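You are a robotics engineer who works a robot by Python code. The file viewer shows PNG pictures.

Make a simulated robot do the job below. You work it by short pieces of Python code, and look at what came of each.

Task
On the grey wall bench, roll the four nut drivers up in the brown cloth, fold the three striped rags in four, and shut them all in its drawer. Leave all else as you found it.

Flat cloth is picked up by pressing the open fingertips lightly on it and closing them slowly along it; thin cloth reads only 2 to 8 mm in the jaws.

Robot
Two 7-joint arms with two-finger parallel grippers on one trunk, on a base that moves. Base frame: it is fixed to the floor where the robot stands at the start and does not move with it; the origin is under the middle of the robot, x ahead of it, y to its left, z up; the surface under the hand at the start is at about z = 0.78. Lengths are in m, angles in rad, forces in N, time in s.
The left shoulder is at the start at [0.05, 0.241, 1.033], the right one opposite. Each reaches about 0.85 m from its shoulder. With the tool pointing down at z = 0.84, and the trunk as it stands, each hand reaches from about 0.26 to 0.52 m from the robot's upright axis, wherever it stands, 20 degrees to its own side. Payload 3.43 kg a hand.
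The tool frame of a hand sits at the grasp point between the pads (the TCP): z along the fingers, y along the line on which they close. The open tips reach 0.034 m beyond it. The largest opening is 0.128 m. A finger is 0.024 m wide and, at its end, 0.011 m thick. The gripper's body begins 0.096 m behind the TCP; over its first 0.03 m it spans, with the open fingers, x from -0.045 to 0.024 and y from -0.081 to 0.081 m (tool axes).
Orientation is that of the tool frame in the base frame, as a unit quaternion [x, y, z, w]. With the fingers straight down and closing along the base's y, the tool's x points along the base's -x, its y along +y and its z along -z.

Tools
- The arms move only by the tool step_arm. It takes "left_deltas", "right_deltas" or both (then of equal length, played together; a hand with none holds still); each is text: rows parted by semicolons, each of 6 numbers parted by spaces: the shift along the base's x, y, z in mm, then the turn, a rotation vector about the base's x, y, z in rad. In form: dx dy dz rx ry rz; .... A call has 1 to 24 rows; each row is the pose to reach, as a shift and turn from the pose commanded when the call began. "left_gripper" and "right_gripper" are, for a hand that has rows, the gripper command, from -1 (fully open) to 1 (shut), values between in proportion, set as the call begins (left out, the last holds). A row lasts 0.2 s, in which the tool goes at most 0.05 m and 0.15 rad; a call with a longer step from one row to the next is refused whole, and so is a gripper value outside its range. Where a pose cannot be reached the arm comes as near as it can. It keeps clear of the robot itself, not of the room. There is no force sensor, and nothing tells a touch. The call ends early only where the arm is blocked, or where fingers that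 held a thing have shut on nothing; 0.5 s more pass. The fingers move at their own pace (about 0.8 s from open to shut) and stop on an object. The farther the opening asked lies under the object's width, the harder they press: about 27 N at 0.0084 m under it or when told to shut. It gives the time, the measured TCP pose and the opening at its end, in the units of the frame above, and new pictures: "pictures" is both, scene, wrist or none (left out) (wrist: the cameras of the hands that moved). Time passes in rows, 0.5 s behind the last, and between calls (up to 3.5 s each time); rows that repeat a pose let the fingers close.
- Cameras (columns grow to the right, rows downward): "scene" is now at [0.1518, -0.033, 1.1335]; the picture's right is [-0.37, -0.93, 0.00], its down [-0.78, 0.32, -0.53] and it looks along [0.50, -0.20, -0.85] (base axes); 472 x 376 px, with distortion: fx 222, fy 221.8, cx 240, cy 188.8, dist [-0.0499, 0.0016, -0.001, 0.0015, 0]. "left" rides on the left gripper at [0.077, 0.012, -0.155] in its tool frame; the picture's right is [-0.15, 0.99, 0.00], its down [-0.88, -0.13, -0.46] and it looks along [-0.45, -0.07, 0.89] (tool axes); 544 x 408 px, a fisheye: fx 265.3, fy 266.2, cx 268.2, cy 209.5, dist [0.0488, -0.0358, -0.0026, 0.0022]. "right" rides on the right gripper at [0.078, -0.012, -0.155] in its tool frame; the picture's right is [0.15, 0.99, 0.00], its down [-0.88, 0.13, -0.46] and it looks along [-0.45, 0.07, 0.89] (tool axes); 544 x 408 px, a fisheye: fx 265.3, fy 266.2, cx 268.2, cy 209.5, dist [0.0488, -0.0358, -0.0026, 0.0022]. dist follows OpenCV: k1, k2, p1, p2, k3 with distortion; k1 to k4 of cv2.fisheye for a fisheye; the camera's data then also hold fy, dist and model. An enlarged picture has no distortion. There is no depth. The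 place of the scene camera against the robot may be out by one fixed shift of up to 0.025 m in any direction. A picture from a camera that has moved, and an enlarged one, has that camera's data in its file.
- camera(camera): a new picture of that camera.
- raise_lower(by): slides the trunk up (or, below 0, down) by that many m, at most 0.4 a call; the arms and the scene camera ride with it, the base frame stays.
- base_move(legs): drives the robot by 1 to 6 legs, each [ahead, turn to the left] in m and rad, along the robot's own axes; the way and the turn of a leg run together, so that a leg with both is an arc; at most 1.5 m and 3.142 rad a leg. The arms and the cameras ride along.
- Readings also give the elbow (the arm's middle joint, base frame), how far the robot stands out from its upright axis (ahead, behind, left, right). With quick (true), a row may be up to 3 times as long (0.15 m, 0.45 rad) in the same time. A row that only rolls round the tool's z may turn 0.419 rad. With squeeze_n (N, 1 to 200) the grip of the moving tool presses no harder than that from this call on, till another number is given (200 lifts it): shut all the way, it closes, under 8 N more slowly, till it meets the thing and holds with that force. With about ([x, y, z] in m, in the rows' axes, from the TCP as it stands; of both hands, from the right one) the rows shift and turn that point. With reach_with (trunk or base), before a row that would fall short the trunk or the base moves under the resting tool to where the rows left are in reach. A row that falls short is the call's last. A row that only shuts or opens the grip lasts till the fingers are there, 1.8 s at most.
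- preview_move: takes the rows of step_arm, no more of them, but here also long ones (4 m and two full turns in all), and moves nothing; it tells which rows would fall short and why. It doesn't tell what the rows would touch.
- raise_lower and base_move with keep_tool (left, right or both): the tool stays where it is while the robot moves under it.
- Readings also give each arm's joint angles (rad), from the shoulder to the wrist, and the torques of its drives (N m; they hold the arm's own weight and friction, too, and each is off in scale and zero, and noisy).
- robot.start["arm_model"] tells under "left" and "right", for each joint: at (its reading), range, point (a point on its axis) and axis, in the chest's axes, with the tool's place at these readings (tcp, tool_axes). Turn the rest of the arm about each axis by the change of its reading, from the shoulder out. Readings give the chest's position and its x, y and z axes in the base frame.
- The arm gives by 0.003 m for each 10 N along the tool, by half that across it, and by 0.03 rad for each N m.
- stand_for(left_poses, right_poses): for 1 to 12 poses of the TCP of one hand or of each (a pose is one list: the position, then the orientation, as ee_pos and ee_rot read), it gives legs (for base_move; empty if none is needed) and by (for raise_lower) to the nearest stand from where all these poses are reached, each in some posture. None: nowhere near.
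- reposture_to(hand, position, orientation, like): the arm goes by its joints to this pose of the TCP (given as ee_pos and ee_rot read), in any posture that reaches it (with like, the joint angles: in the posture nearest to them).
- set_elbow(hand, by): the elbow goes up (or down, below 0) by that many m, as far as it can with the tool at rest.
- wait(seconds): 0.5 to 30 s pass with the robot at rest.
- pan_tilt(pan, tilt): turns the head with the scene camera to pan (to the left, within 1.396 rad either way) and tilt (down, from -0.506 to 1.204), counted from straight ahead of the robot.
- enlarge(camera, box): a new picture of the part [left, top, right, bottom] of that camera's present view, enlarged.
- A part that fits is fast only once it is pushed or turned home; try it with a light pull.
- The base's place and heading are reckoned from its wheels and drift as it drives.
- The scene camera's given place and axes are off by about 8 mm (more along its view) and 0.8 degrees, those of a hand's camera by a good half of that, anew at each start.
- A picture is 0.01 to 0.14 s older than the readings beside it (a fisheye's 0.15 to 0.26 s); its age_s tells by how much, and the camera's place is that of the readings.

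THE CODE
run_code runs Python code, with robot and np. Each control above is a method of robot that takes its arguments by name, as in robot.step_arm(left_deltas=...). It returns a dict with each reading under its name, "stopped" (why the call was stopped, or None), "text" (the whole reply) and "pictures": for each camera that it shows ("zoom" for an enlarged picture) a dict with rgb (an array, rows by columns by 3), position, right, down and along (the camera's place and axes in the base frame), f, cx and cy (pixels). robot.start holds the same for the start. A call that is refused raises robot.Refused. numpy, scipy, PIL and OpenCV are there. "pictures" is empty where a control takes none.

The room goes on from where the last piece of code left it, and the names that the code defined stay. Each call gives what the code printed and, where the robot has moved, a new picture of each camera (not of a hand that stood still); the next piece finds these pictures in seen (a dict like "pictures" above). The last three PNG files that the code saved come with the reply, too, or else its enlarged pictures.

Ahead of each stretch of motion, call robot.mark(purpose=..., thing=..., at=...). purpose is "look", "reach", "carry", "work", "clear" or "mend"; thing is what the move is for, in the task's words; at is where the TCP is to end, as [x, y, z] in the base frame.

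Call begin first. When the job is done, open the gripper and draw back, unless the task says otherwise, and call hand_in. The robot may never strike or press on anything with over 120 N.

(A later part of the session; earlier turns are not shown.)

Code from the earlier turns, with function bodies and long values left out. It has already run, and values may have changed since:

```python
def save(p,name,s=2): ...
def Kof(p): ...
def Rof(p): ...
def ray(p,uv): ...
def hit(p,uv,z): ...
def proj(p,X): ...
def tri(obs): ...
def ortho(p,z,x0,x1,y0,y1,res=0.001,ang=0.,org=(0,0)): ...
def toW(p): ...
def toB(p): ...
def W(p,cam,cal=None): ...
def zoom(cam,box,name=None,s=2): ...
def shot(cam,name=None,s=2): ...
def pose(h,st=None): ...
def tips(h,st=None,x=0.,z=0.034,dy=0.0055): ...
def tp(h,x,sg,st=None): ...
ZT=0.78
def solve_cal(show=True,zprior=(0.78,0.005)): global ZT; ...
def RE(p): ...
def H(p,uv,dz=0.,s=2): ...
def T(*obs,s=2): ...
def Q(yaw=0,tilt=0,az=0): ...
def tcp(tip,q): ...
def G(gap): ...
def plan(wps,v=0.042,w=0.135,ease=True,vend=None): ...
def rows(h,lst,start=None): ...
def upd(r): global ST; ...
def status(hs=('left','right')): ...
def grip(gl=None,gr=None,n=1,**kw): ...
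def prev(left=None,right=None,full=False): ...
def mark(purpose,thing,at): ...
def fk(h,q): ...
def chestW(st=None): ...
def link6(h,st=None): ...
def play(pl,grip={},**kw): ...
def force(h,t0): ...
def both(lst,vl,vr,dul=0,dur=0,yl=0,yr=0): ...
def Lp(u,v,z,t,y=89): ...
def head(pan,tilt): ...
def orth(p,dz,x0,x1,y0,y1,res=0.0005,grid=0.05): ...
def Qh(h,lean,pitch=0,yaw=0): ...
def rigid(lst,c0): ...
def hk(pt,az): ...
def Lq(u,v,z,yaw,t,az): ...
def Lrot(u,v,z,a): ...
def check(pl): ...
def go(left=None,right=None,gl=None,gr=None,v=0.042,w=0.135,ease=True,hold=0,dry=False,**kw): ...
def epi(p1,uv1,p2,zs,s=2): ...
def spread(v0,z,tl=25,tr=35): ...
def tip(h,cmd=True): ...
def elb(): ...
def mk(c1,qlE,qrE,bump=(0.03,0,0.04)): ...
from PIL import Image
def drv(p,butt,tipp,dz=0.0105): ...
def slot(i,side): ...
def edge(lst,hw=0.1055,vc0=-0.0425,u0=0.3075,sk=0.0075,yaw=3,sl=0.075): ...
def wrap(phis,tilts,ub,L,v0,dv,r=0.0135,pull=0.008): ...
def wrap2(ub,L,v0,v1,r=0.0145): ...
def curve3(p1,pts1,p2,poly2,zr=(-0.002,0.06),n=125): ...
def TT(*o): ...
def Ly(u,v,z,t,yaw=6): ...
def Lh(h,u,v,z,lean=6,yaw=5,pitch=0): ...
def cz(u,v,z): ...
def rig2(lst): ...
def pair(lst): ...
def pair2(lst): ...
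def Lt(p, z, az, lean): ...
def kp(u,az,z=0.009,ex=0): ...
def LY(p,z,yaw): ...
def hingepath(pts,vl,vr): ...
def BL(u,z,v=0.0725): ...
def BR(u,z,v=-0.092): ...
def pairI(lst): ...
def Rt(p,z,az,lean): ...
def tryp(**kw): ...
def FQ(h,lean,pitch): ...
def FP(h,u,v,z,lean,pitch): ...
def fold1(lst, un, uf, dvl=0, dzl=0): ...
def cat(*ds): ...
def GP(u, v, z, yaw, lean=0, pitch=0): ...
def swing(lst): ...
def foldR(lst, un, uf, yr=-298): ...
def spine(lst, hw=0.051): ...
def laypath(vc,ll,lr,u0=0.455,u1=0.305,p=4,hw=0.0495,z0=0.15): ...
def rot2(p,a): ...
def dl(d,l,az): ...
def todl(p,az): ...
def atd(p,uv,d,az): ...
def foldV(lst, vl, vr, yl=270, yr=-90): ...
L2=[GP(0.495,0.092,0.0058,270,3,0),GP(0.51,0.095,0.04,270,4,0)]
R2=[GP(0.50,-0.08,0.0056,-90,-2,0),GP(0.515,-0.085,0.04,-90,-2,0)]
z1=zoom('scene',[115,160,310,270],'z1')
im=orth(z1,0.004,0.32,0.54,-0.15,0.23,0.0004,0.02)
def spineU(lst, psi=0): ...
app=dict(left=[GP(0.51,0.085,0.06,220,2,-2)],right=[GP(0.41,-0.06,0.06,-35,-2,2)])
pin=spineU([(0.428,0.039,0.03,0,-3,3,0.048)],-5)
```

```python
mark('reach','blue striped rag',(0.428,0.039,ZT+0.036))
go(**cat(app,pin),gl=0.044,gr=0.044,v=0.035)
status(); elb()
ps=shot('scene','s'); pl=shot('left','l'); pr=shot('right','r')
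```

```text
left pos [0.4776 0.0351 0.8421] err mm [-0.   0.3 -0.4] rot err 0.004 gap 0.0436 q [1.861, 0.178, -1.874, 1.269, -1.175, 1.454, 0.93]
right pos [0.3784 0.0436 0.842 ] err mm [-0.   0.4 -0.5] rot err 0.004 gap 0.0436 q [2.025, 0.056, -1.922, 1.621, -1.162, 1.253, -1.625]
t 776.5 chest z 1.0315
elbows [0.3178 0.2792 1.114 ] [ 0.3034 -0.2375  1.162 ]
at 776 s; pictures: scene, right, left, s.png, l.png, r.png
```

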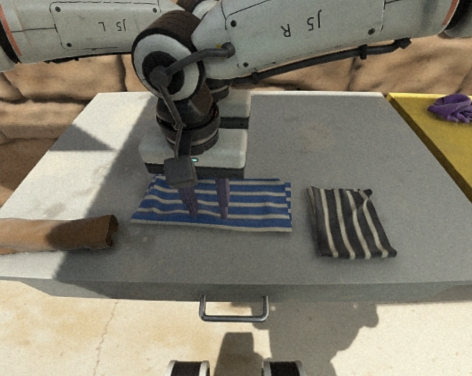

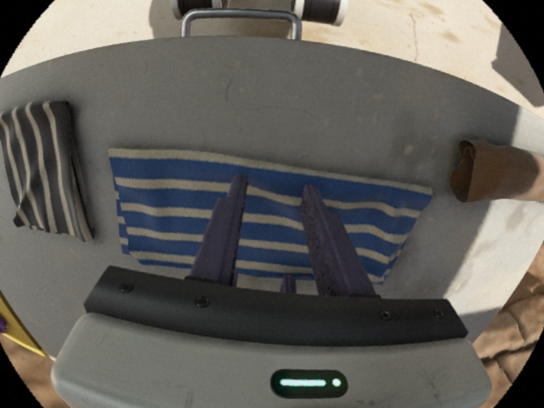

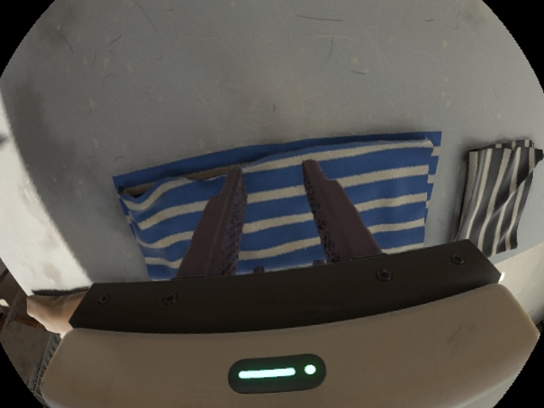

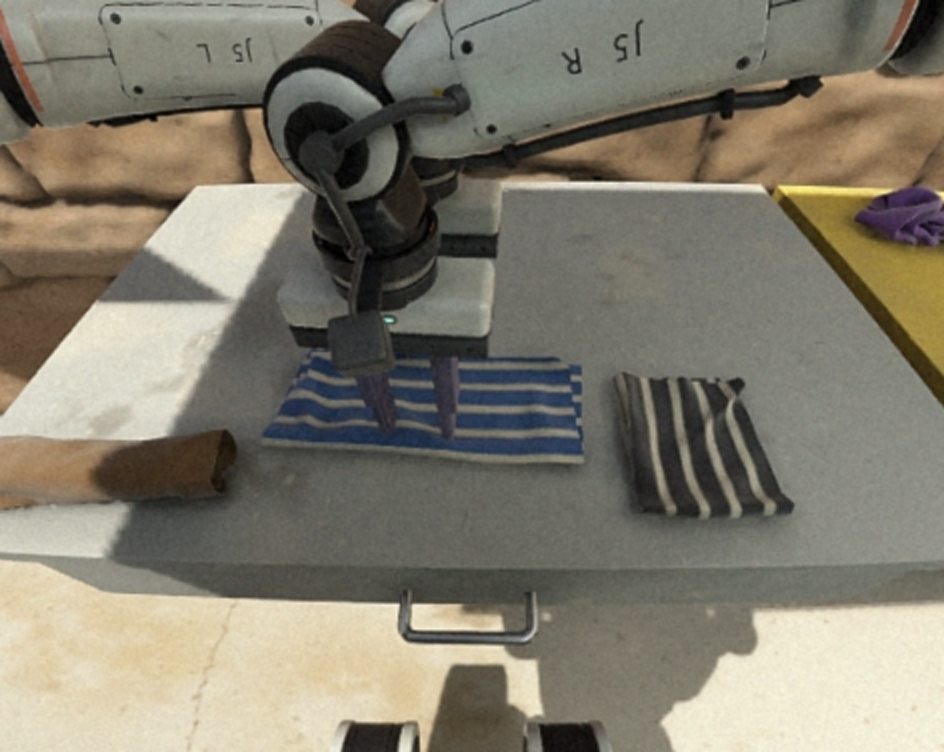

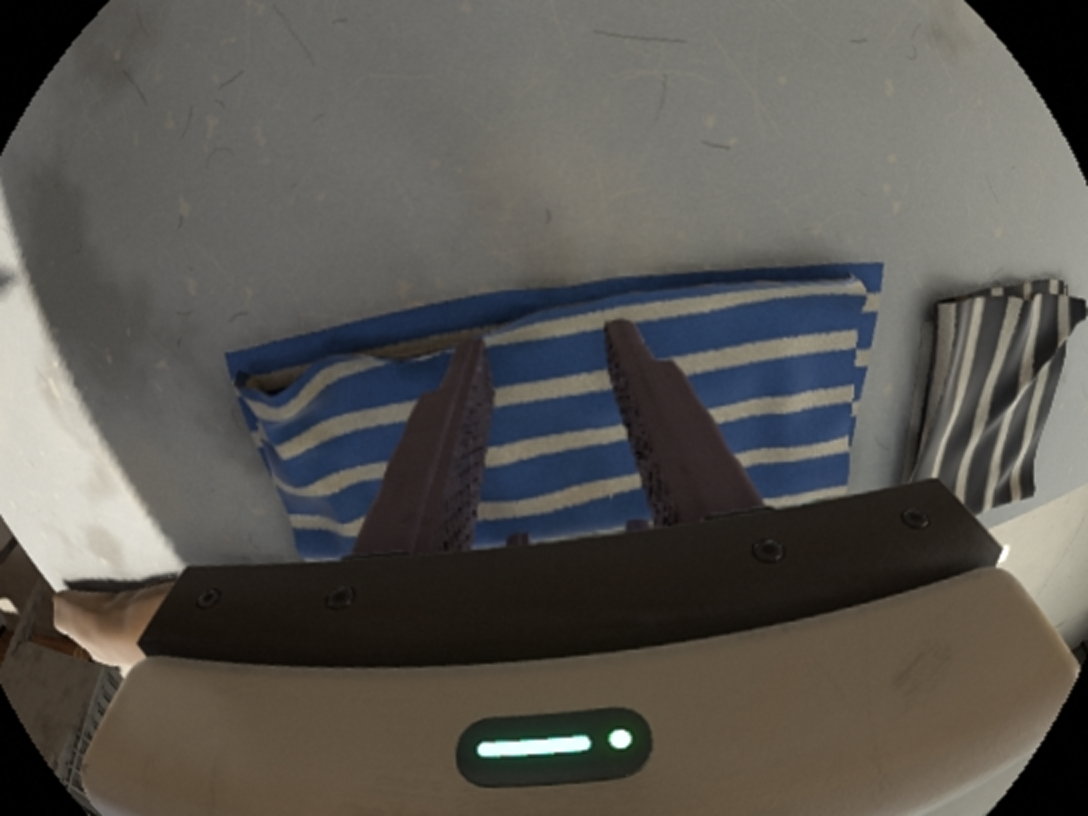

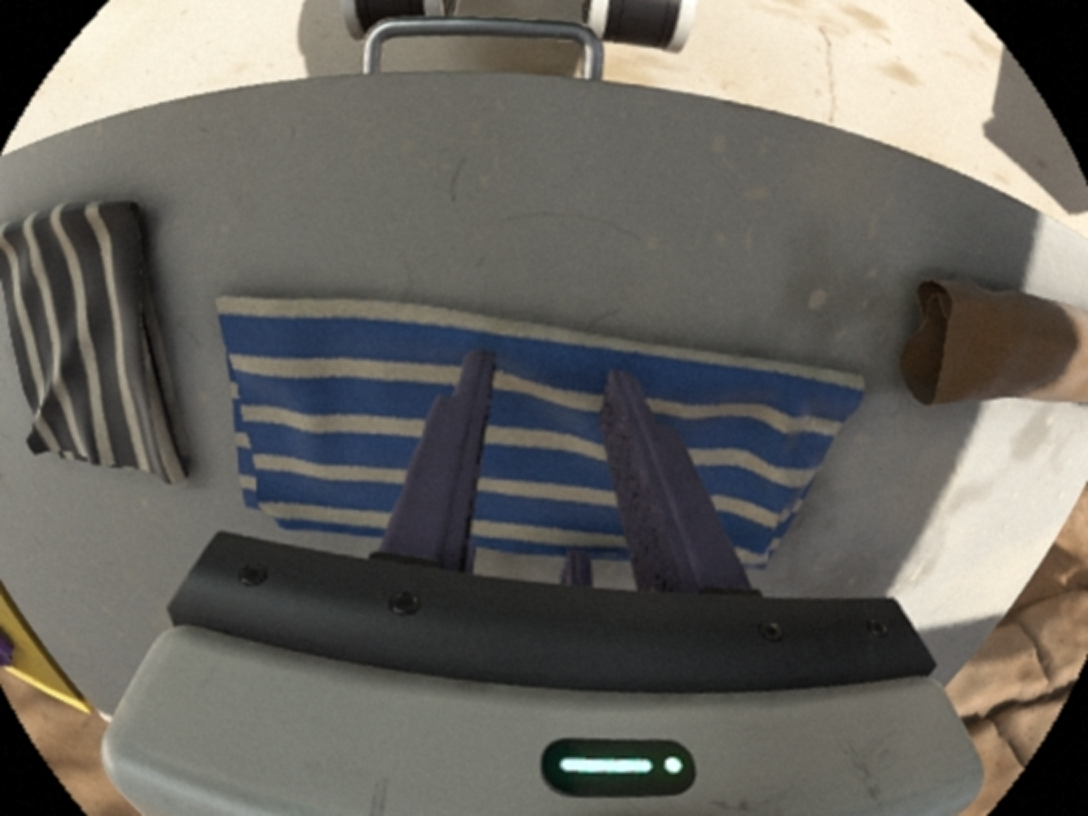

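```python
print([np.round(H(pl,uv,z)[0][:2],4) for uv,z in (((227,353),0.002),((882,263),0.002),((545,286),0.002),((545,307),0.008),((237,380),0.01),((866,283),0.004))])
print([np.round(H(pr,uv,z)[0][:2],4) for uv,z in (((217,300),0.004),((863,380),0.006),((548,324),0.005))])
```

```text
[array([0.5044, 0.184 ]), array([ 0.4776, -0.1221]), array([0.4948, 0.0327]), array([0.488 , 0.0345]), array([0.4925, 0.1795]), array([ 0.47  , -0.1116])]
[array([ 0.3563, -0.1099]), array([0.3757, 0.2004]), array([0.3628, 0.0423])]
at 776 s; pictures: none, as the robot has not moved
```

```python
go(**spineU([(0.427,0.039,0.010,0,-3,3,0.048),(0.427,0.039,0.0026,0,-3,3,0.048)],-6),v=[0.015,0.006])
status()
mark('work','blue striped rag',(0.427,0.039,ZT+0.036))
grip(gl=0,gr=0,squeeze_n=12,n=8)
status()
pl=shot('left','l'); pr=shot('right','r')
```

```text
left pos [0.4768 0.0344 0.8177] err mm [0.3 0.4 2.6] rot err 0.006 gap 0.0439 q [1.822, 0.176, -1.892, 1.281, -1.206, 1.41, 0.927]
right pos [0.3775 0.0438 0.8162] err mm [ 0.1 -0.2  1.1] rot err 0.002 gap 0.0436 q [1.984, 0.044, -1.957, 1.634, -1.206, 1.206, -1.587]
t 777.6 chest z 1.0318
left pos [0.4769 0.0338 0.8176] err mm [ 0.4 -0.2  2.5] rot err 0.006 gap 0.0032 q [1.82, 0.176, -1.892, 1.281, -1.208, 1.41, 0.92]
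right pos [0.3772 0.0442 0.8162] err mm [-0.3  0.1  1.1] rot err 0.005 gap 0.0043 q [1.984, 0.042, -1.955, 1.634, -1.208, 1.208, -1.581]
t 781.8 chest z 1.0315
at 782 s; pictures: scene, right, left, l.png, r.png
```

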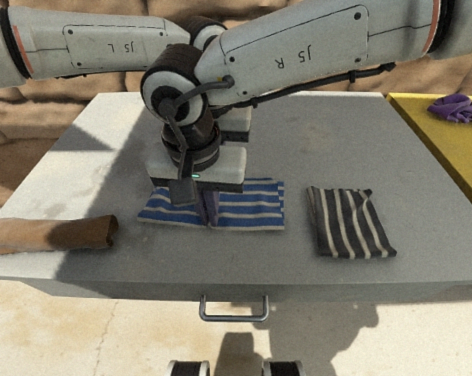

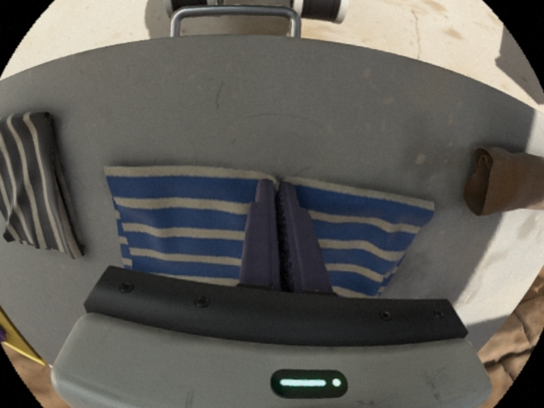

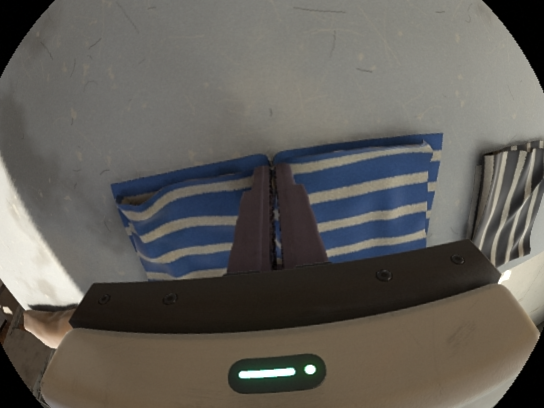

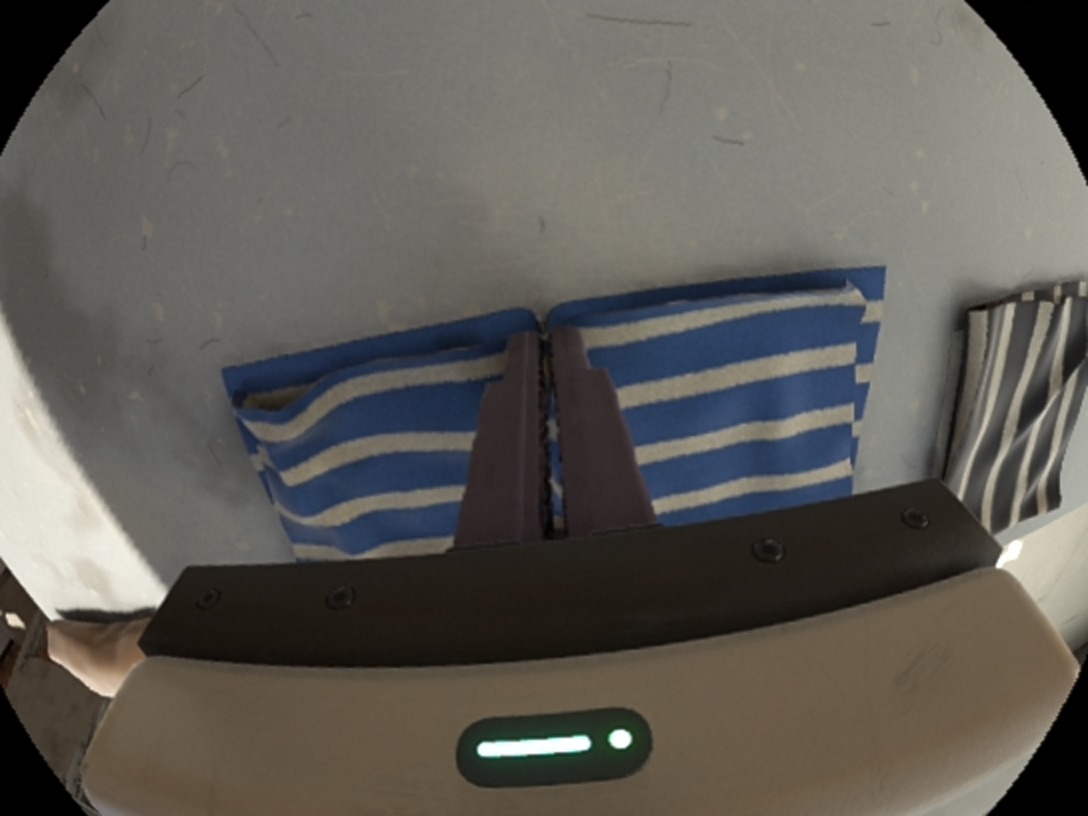

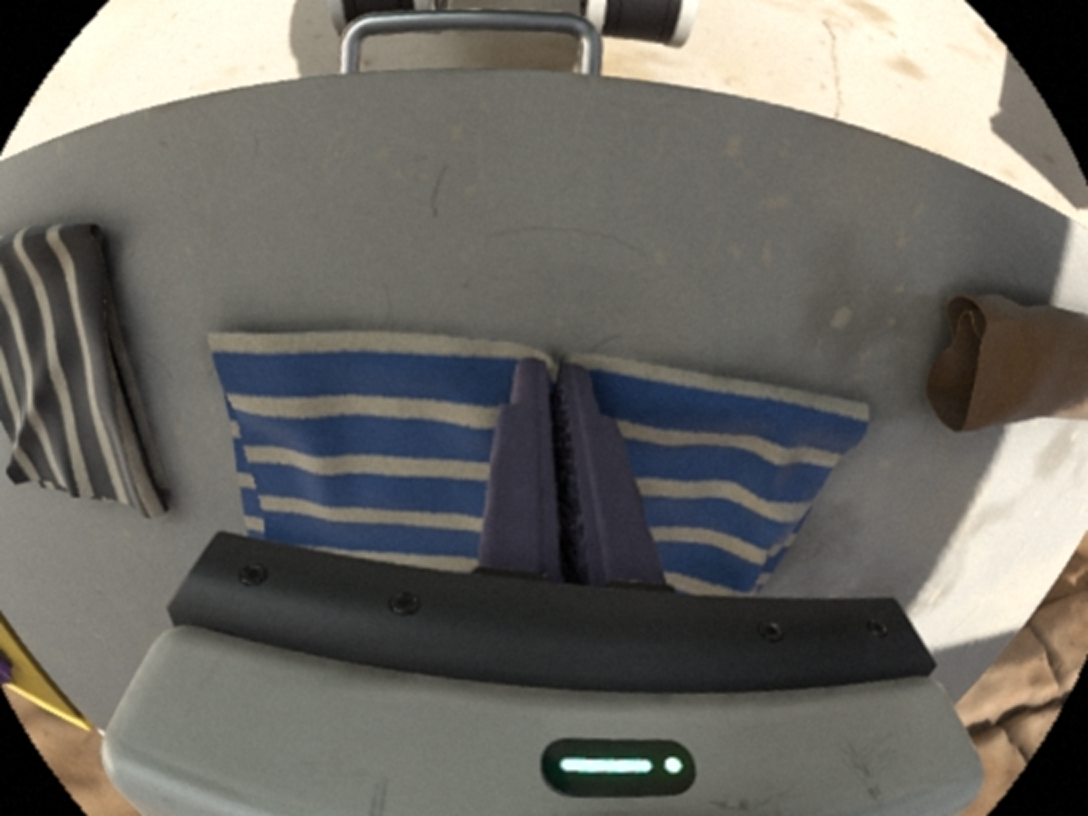

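```python
up=spineU([(0.427,0.039,0.02,0,-3,3,0.048,-6),(0.425,0.04,0.10,-2,-2,4,0.048,-6),(0.42,0.06,0.168,-6,0,6,0.048,-5),(0.365,0.215,0.158,-15,0,6,0.048,0)])
print(tryp(**up,v=0.025))
mark('work','blue striped rag',(0.365,0.206,ZT+0.19))
go(**up,gl=0,gr=0,squeeze_n=200,v=[0.008,0.02,0.02,0.024])
status(); elb()
ps=shot('scene','s'); pl=shot('left','l'); pr=shot('right','r')
```

```text
OK
left pos [0.4136 0.2067 0.9695] err mm [0.6 0.5 0.1] rot err 0.006 gap 0.0029 q [2.213, 0.56, -1.899, 1.674, -1.171, 1.787, 1.007]
right pos [0.313 0.206 0.969] err mm [-0.5 -0.2 -0.2] rot err 0.007 gap 0.0036 q [2.185, -0.215, -1.634, 1.375, -1.049, 1.251, -1.552]
t 785.9 chest z 1.0319
elbows [0.2424 0.3918 1.19  ] [ 0.266  -0.1535  1.203 ]
at 787 s; pictures: scene, right, left, s.png, l.png, r.png
```

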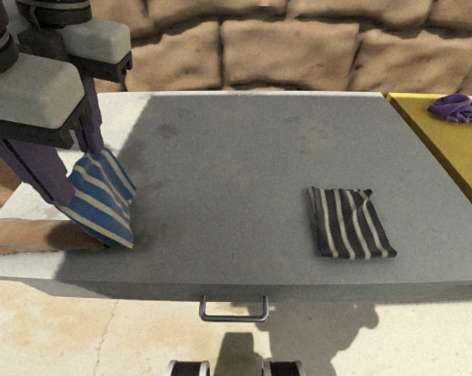

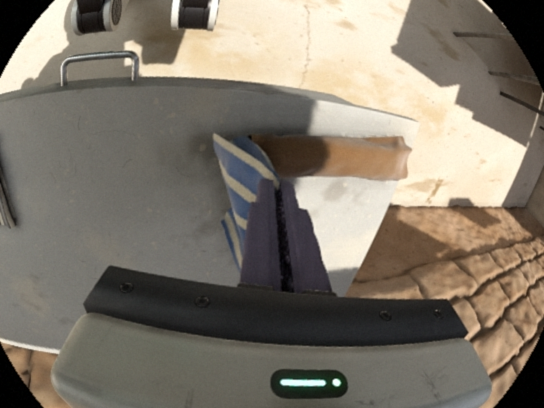

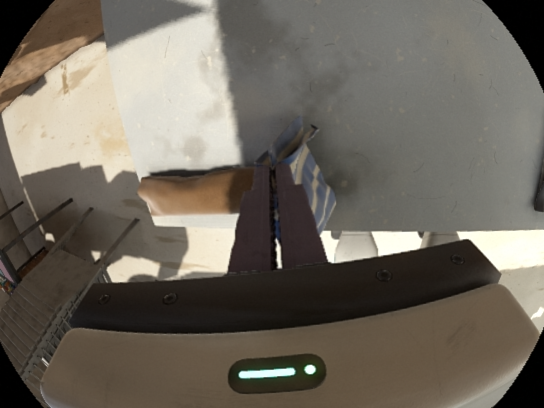

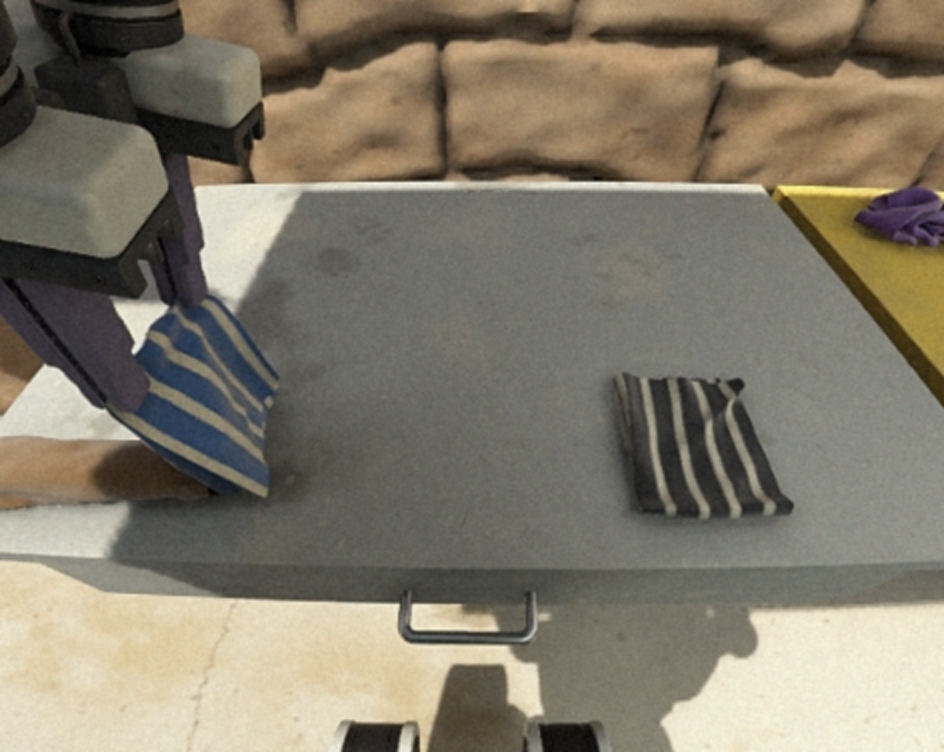

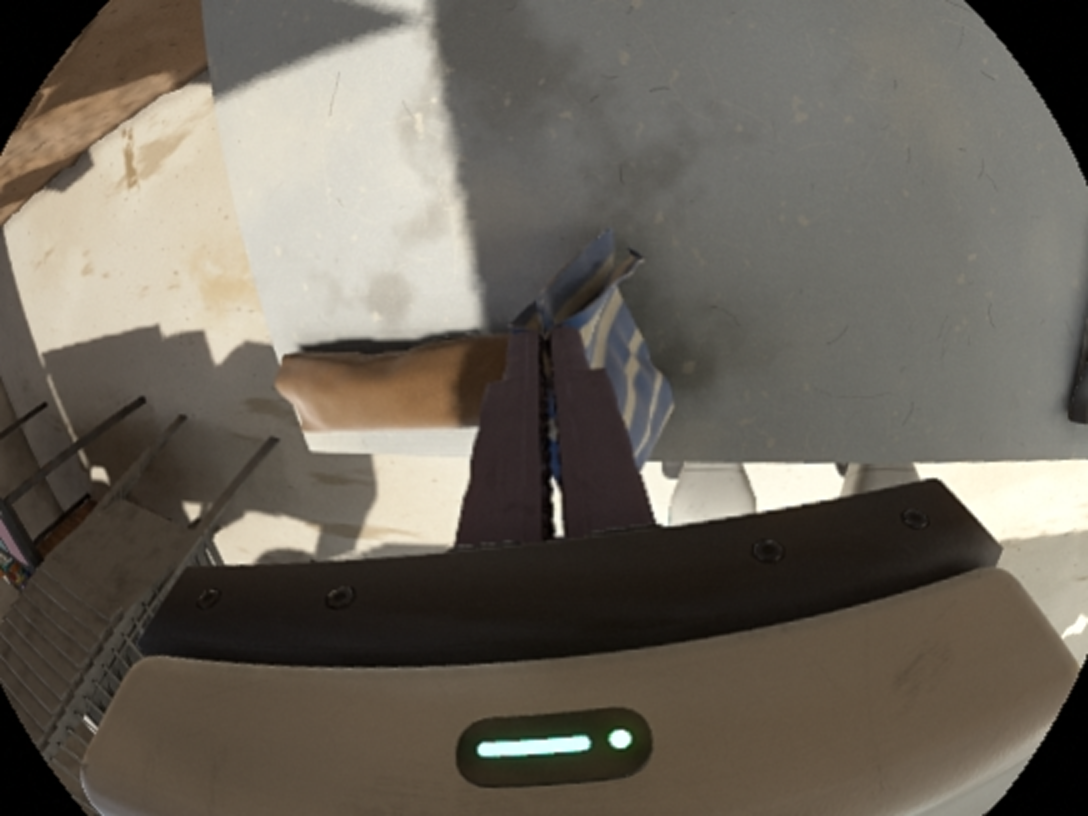

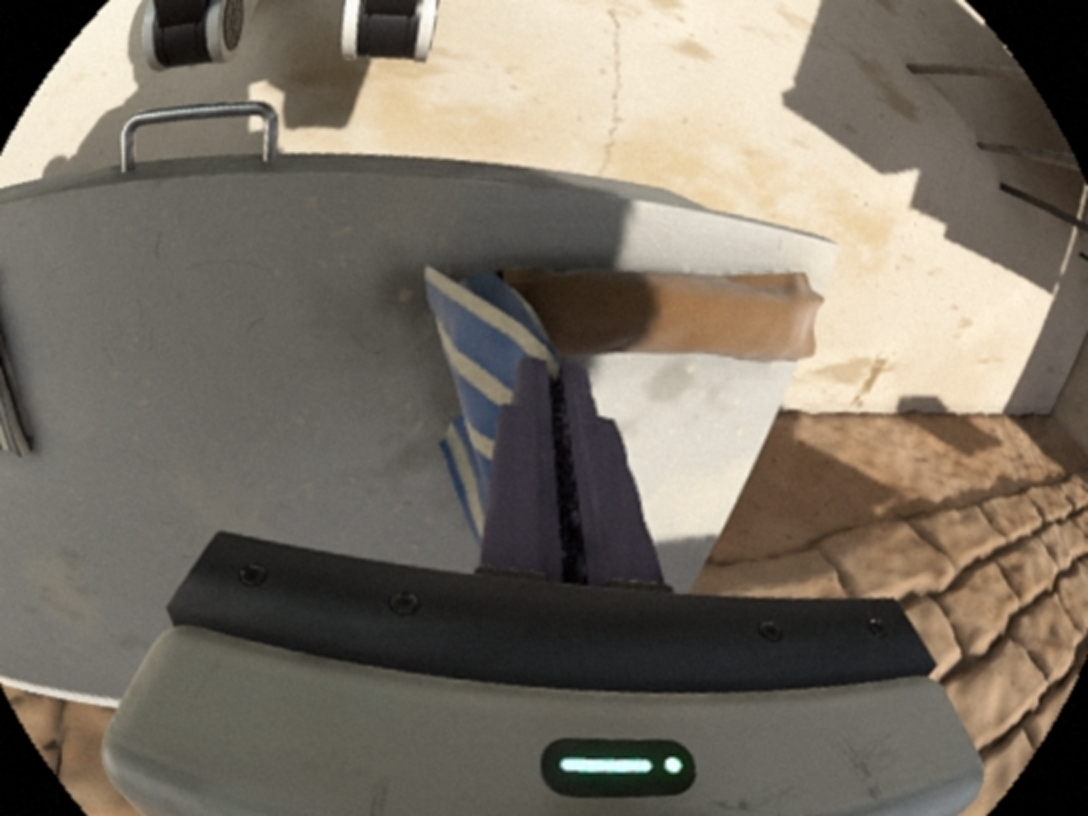

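```python
lay=spineU([(0.365,v,z,ln,pL,pR,0.048,0) for v,z,ln,pL,pR in ((0.20,0.14,-15,0,6),(0.152,0.124,-15,0,6),(0.116,0.094,-15,-1,5),(0.087,0.06,-17,-2,4),(0.068,0.028,-20,-3,3),(0.060,0.012,-22,-3,3))])
print(tryp(**lay,v=0.018))
mark('carry','blue striped rag',(0.365,0.05,ZT+0.045))
go(**lay,v=0.018)
status(); elb()
ps=shot('scene','s'); pl=shot('left','l'); pr=shot('right','r')
```

```text
OK
left pos [0.4149 0.0476 0.8218] err mm [ 0.1  0.3 -0.3] rot err 0.005 gap 0.0029 q [1.909, 0.003, -1.988, 1.388, -1.213, 1.628, 1.255]
right pos [0.3155 0.047  0.8237] err mm [ 0.2 -0.3  1.6] rot err 0.001 gap 0.0036 q [2.009, 0.328, -1.955, 2.075, -1.393, 0.801, -1.466]
t 791.6 chest z 1.0311
elbows [0.316  0.2264 1.127 ] [ 0.2961 -0.3209  1.151 ]
at 792 s; pictures: scene, right, left, s.png, l.png, r.png
```

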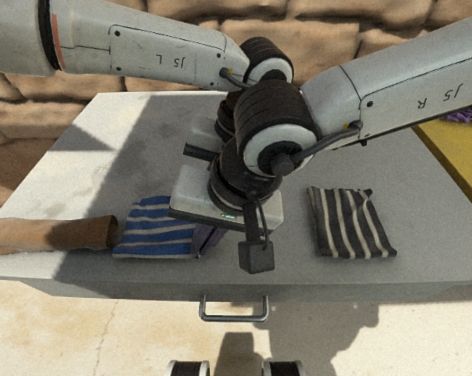

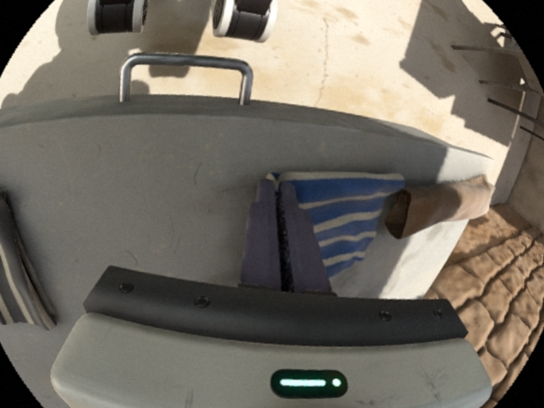

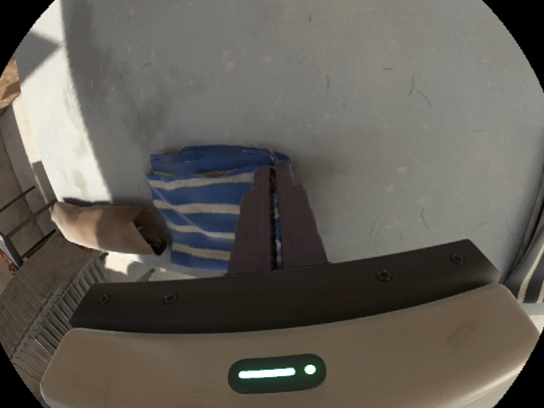

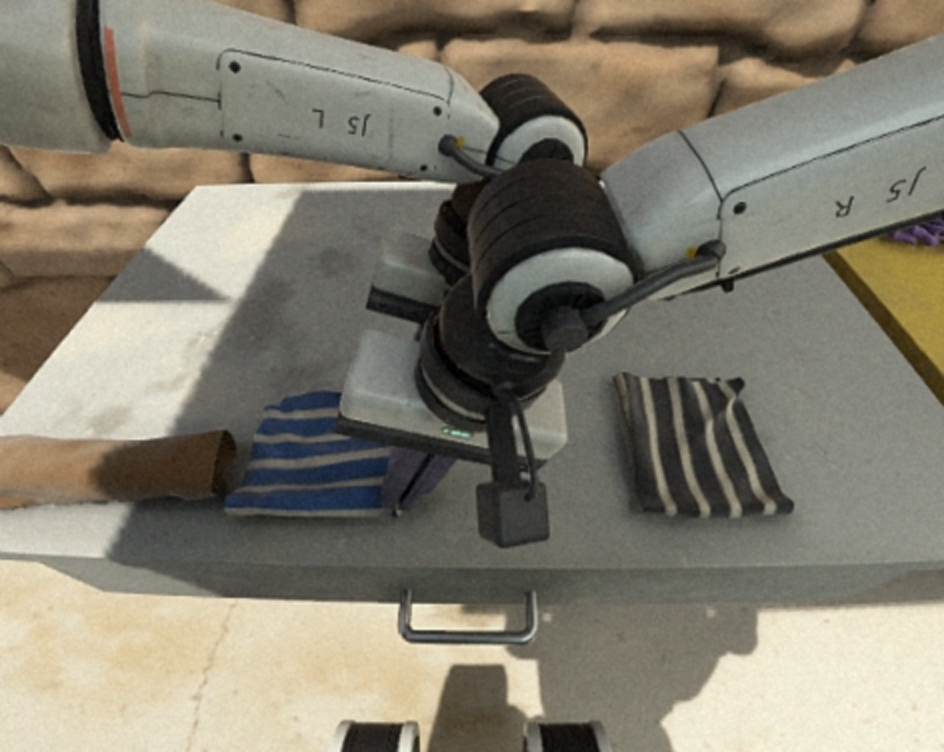

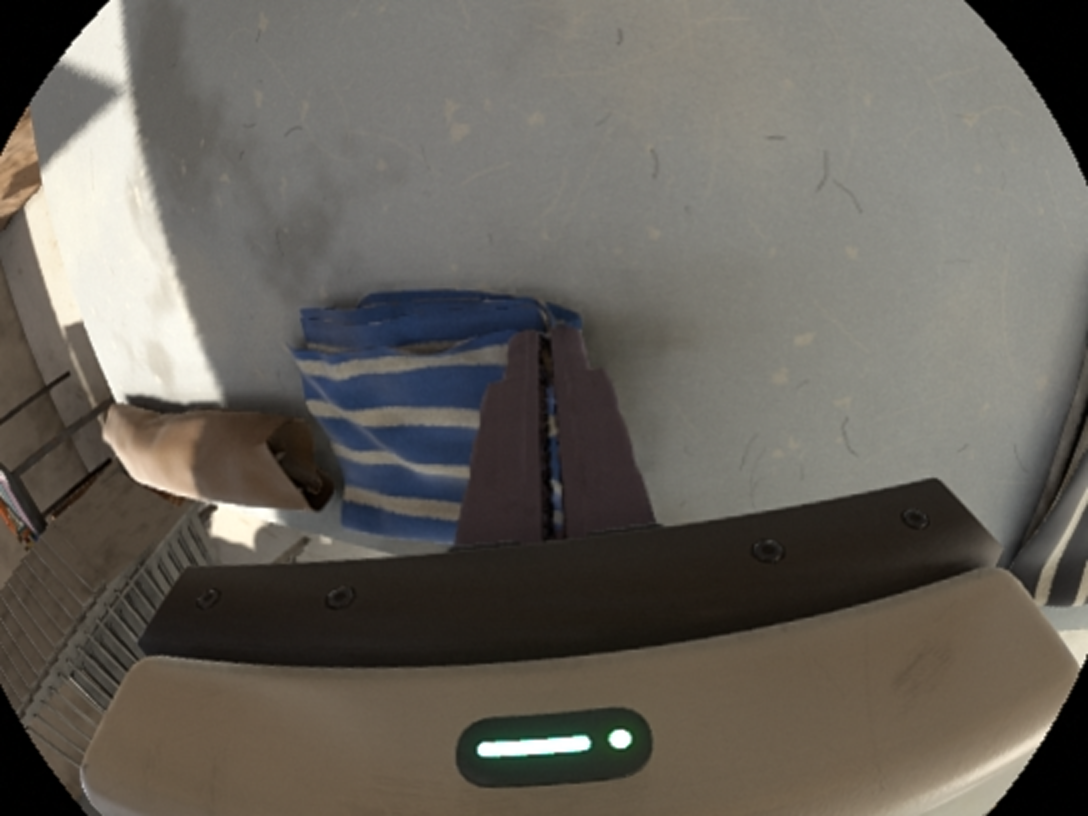

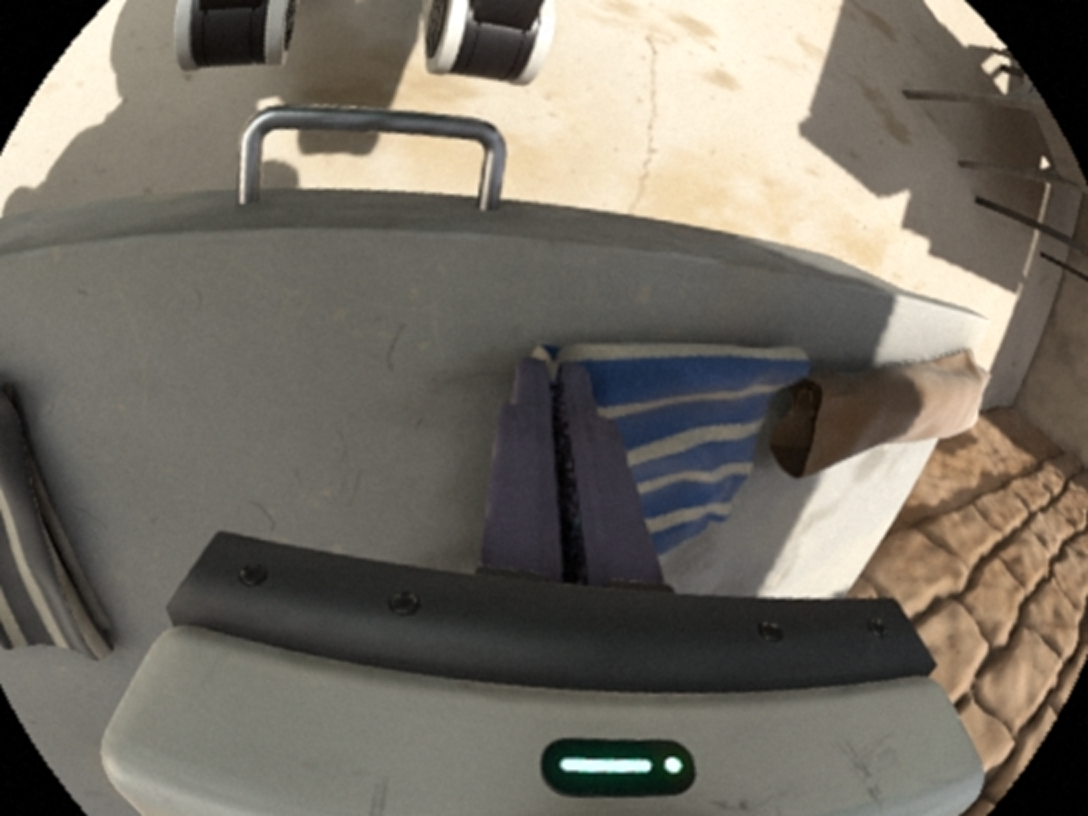

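```python
d1=spineU([(0.365,0.05,0.02,-22,-3,3,0.048,0),(0.365,0.035,0.055,-18,-3,3,0.048,0)])
d2=dict(left=[GP(0.47,0.08,0.12,170,0,10),Lt((0.46,0.14),0.20,-30,35)],right=[GP(0.32,-0.16,0.13,-50,0,4),GP(0.36,-0.42,0.17,-130,15,8)])
print(tryp(**cat(d1,d2),v=0.045))
mark('clear','blue striped rag',(0.36,-0.41,ZT+0.20))
grip(gl=0.02,gr=0.02,n=3)
go(**cat(d1,d2),v=[0.008,0.02,0.04,0.045])
status(); elb()
ps=shot('scene','s'); z1=zoom('scene',[100,180,220,280],'z1')
```

```text
OK
left pos [0.443  0.1503 1.0065] err mm [-0.1  0.5  0.1] rot err 0.002 gap 0.0198 q [2.173, 0.929, -1.688, 2.058, -1.442, 1.229, 0.658]
right pos [ 0.3552 -0.4122  0.98  ] err mm [-0.1 -0.9 -1.1] rot err 0.005 gap 0.0194 q [2.595, 1.239, -2.157, 1.988, -1.431, 1.864, -0.26]
t 797.8 chest z 1.0317
elbows [0.1882 0.4797 1.144 ] [ 0.0919 -0.5269  1.126 ]
at 798 s; pictures: scene, right, left, s.png, z1.png
```

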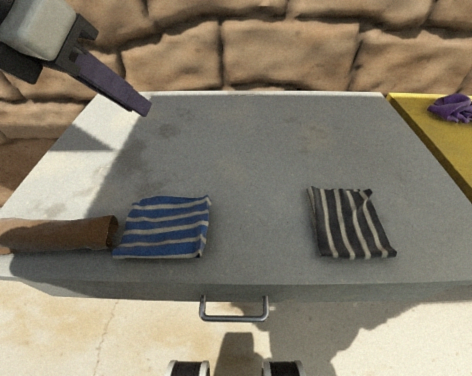

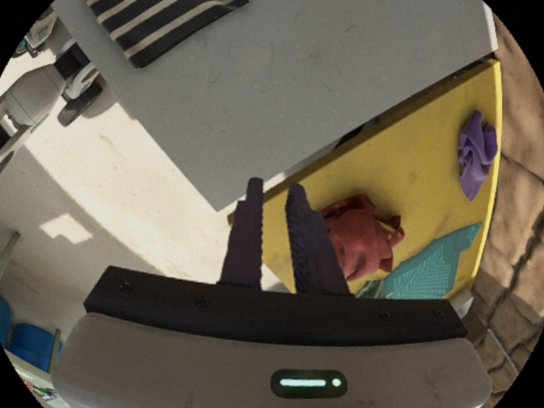

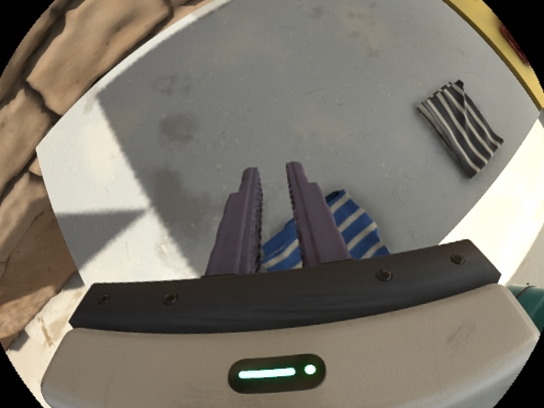

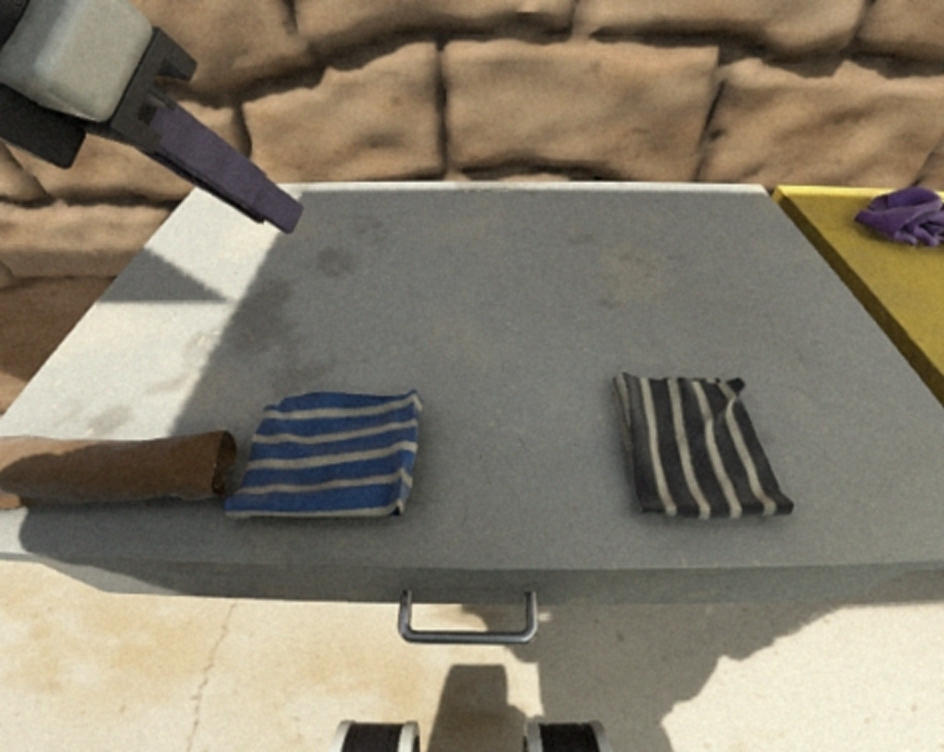

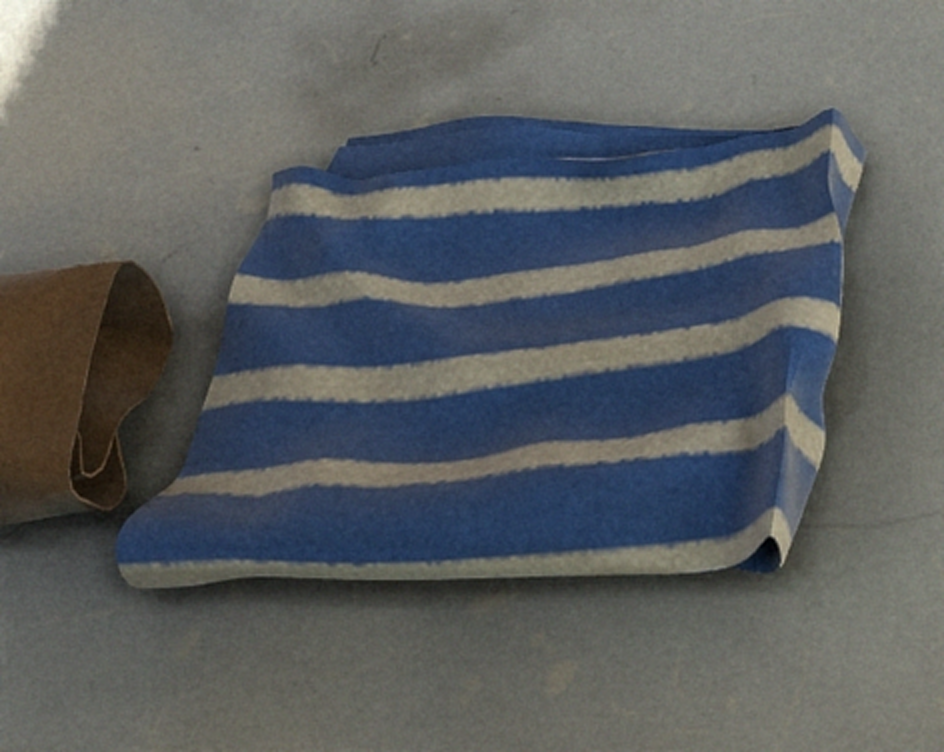

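```python
BLUE=[H(z1,uv,0.008)[0] for uv in ((120,575),(782,560),(865,150),(275,175))]
print(np.round(BLUE,3))
mark('look','green striped rag',(0.355,-0.412,0.98))
head(-1.1,0.45)
ps=shot('scene','s')
print(ps['position'])
```

```text
[[0.302 0.209 0.787]
 [0.306 0.056 0.787]
 [0.426 0.046 0.787]
 [0.418 0.21  0.787]]
[ 0.1023 -0.1244  1.1935]
at 800 s; pictures: scene, s.png
```

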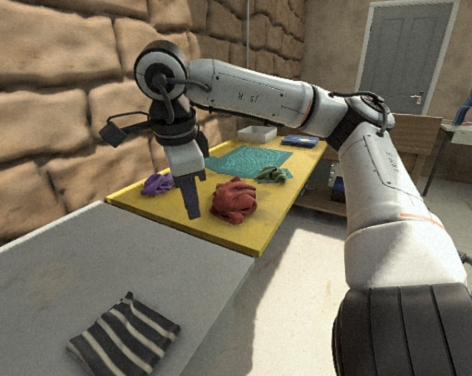

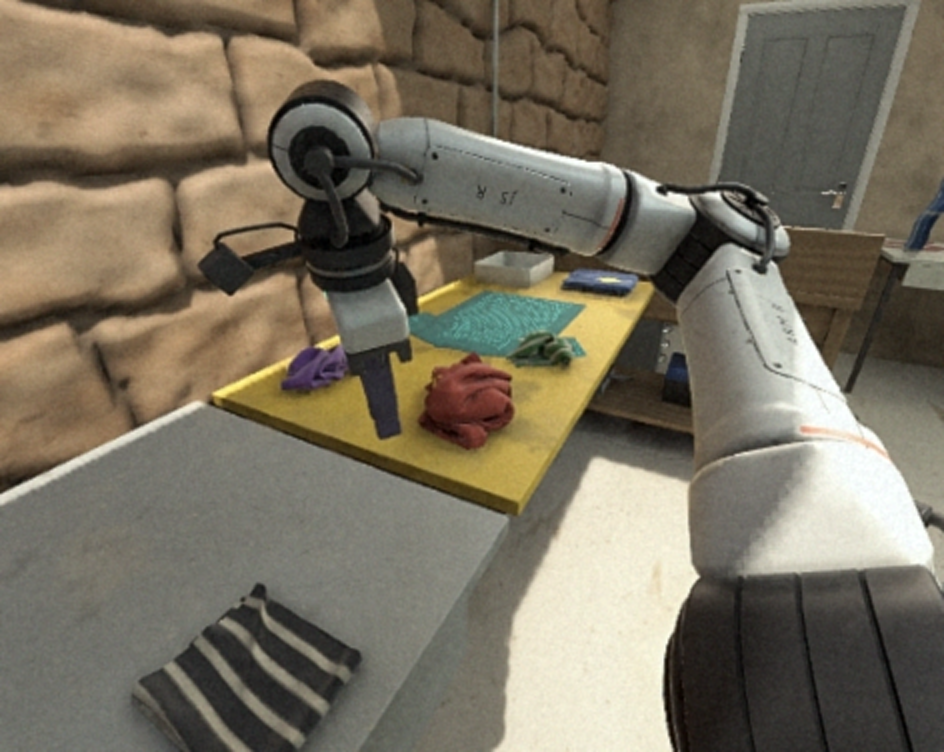

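```python
zg=zoom('scene',[244,155,304,200],'zg'); zs=zoom('scene',[190,130,320,270],'zs')
for z in (0.0,0.02):
    print(z,[np.round(H(ps,uv,z)[0][:2],3) for uv in ((519,506),(590,400),(655,287),(510,360),(572,362),(545,335),(470,447),(513,405),(420,420))])
```

```text
0.0 [array([ 0.265, -0.549]), array([ 0.256, -0.877]), array([ 0.26 , -1.805]), array([ 0.468, -0.98 ]), array([ 0.338, -1.033]), array([ 0.451, -1.168]), array([ 0.387, -0.638]), array([ 0.38 , -0.794]), array([ 0.505, -0.671])]
0.02 [array([ 0.257, -0.528]), array([ 0.248, -0.84 ]), array([ 0.253, -1.724]), array([ 0.45 , -0.939]), array([ 0.326, -0.989]), array([ 0.434, -1.117]), array([ 0.374, -0.614]), array([ 0.366, -0.761]), array([ 0.486, -0.644])]
at 800 s; pictures: zg.png, zs.png
```

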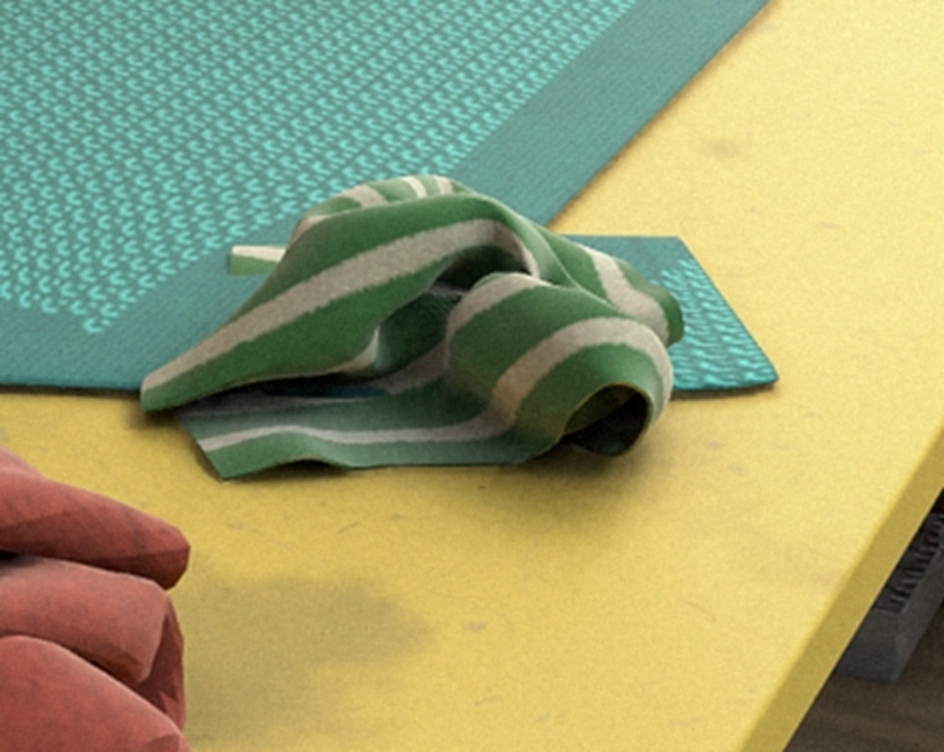

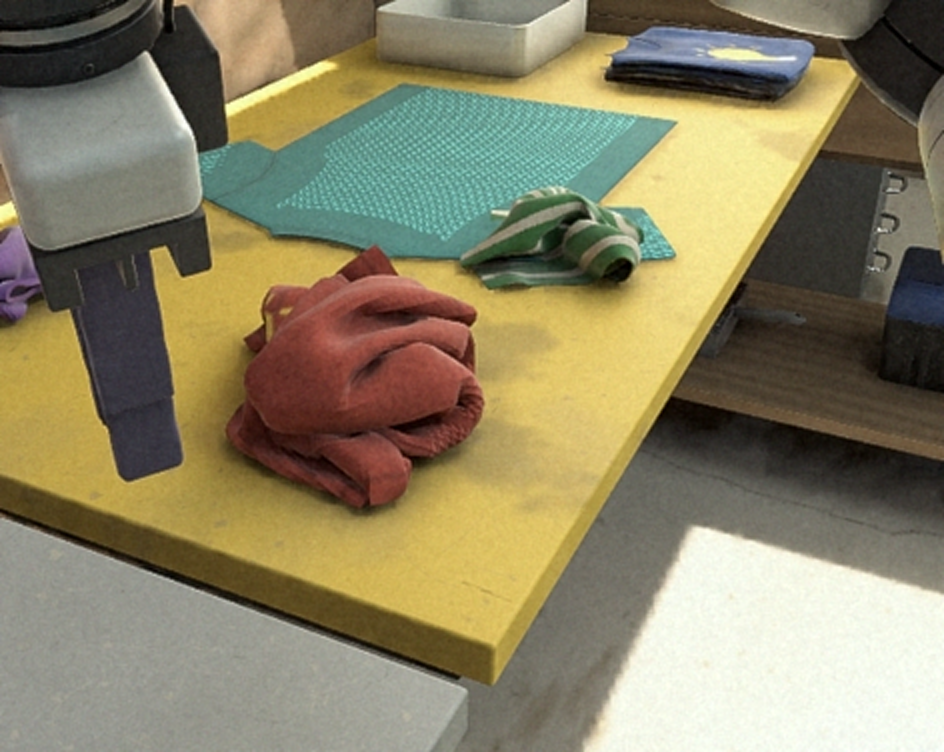

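```python
for z in (0.01,0.02,0.03): print(z,H(zg,(222,478),z),H(zg,(145,408),z),H(zg,(610,455),z))
for t in (32,36,40,45):
    print(t,tryp(right=[Rt((0.37,-0.62),0.20,-55,30),Rt((0.39,-0.85),0.14,-60,45),Rt((0.42,-0.915),0.028,-60,t)],v=0.05)[:200])
```

```text
0.01 [[ 0.4282 -0.9255  0.7886]] [[ 0.4663 -0.9591  0.7886]] [[ 0.3379 -0.9872  0.7886]]
0.02 [[ 0.4202 -0.9057  0.7986]] [[ 0.4573 -0.9385  0.7986]] [[ 0.3321 -0.9659  0.7986]]
0.03 [[ 0.4121 -0.886   0.8086]] [[ 0.4483 -0.9179  0.8086]] [[ 0.3263 -0.9446  0.8086]]
32 right hand would fall short: row 22, 23 (row 22: the arm is stretched; short by 0.013 m and 0.017 rad; no clear posture reaches the last pose from here; it does with the base 0.2 m ahead and 0.0 to th
36 right hand would fall short: row 23 (row 23: the arm is stretched; short by 0.022 m and 0.017 rad; no clear posture reaches the last pose from here; it does with the base 0.2 m ahead and 0.0 to the le
40 OK
45 OK
at 800 s; pictures: scene
```

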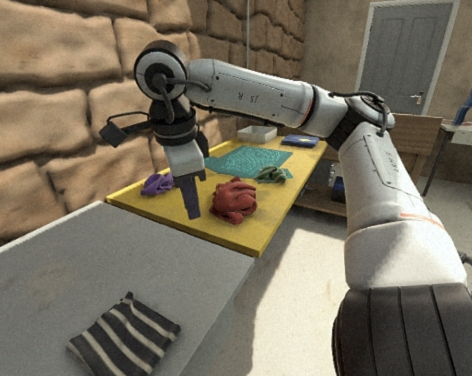

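```python
w=[Rt((0.37,-0.62),0.20,-25,25),Rt((0.385,-0.865),0.13,-60,42)]
print(tryp(right=w,v=0.045))
mark('reach','green striped rag',(0.374,-0.845,ZT+0.155))
go(right=w,gr=0.035,v=0.045)
status(['right']); elb()
pr=shot('right','r'); ps=shot('scene','s')
```

```text
OK
right pos [ 0.3736 -0.8461  0.9338] err mm [-0.  -0.8 -0. ] rot err 0.007 gap 0.0346 q [2.3, 1.541, -2.047, 1.044, -2.058, 1.162, 0.569]
t 803.5 chest z 1.0317
elbows [0.1882 0.4797 1.144 ] [ 0.0478 -0.5486  1.043 ]
at 803 s; pictures: scene, right, r.png, s.png
```

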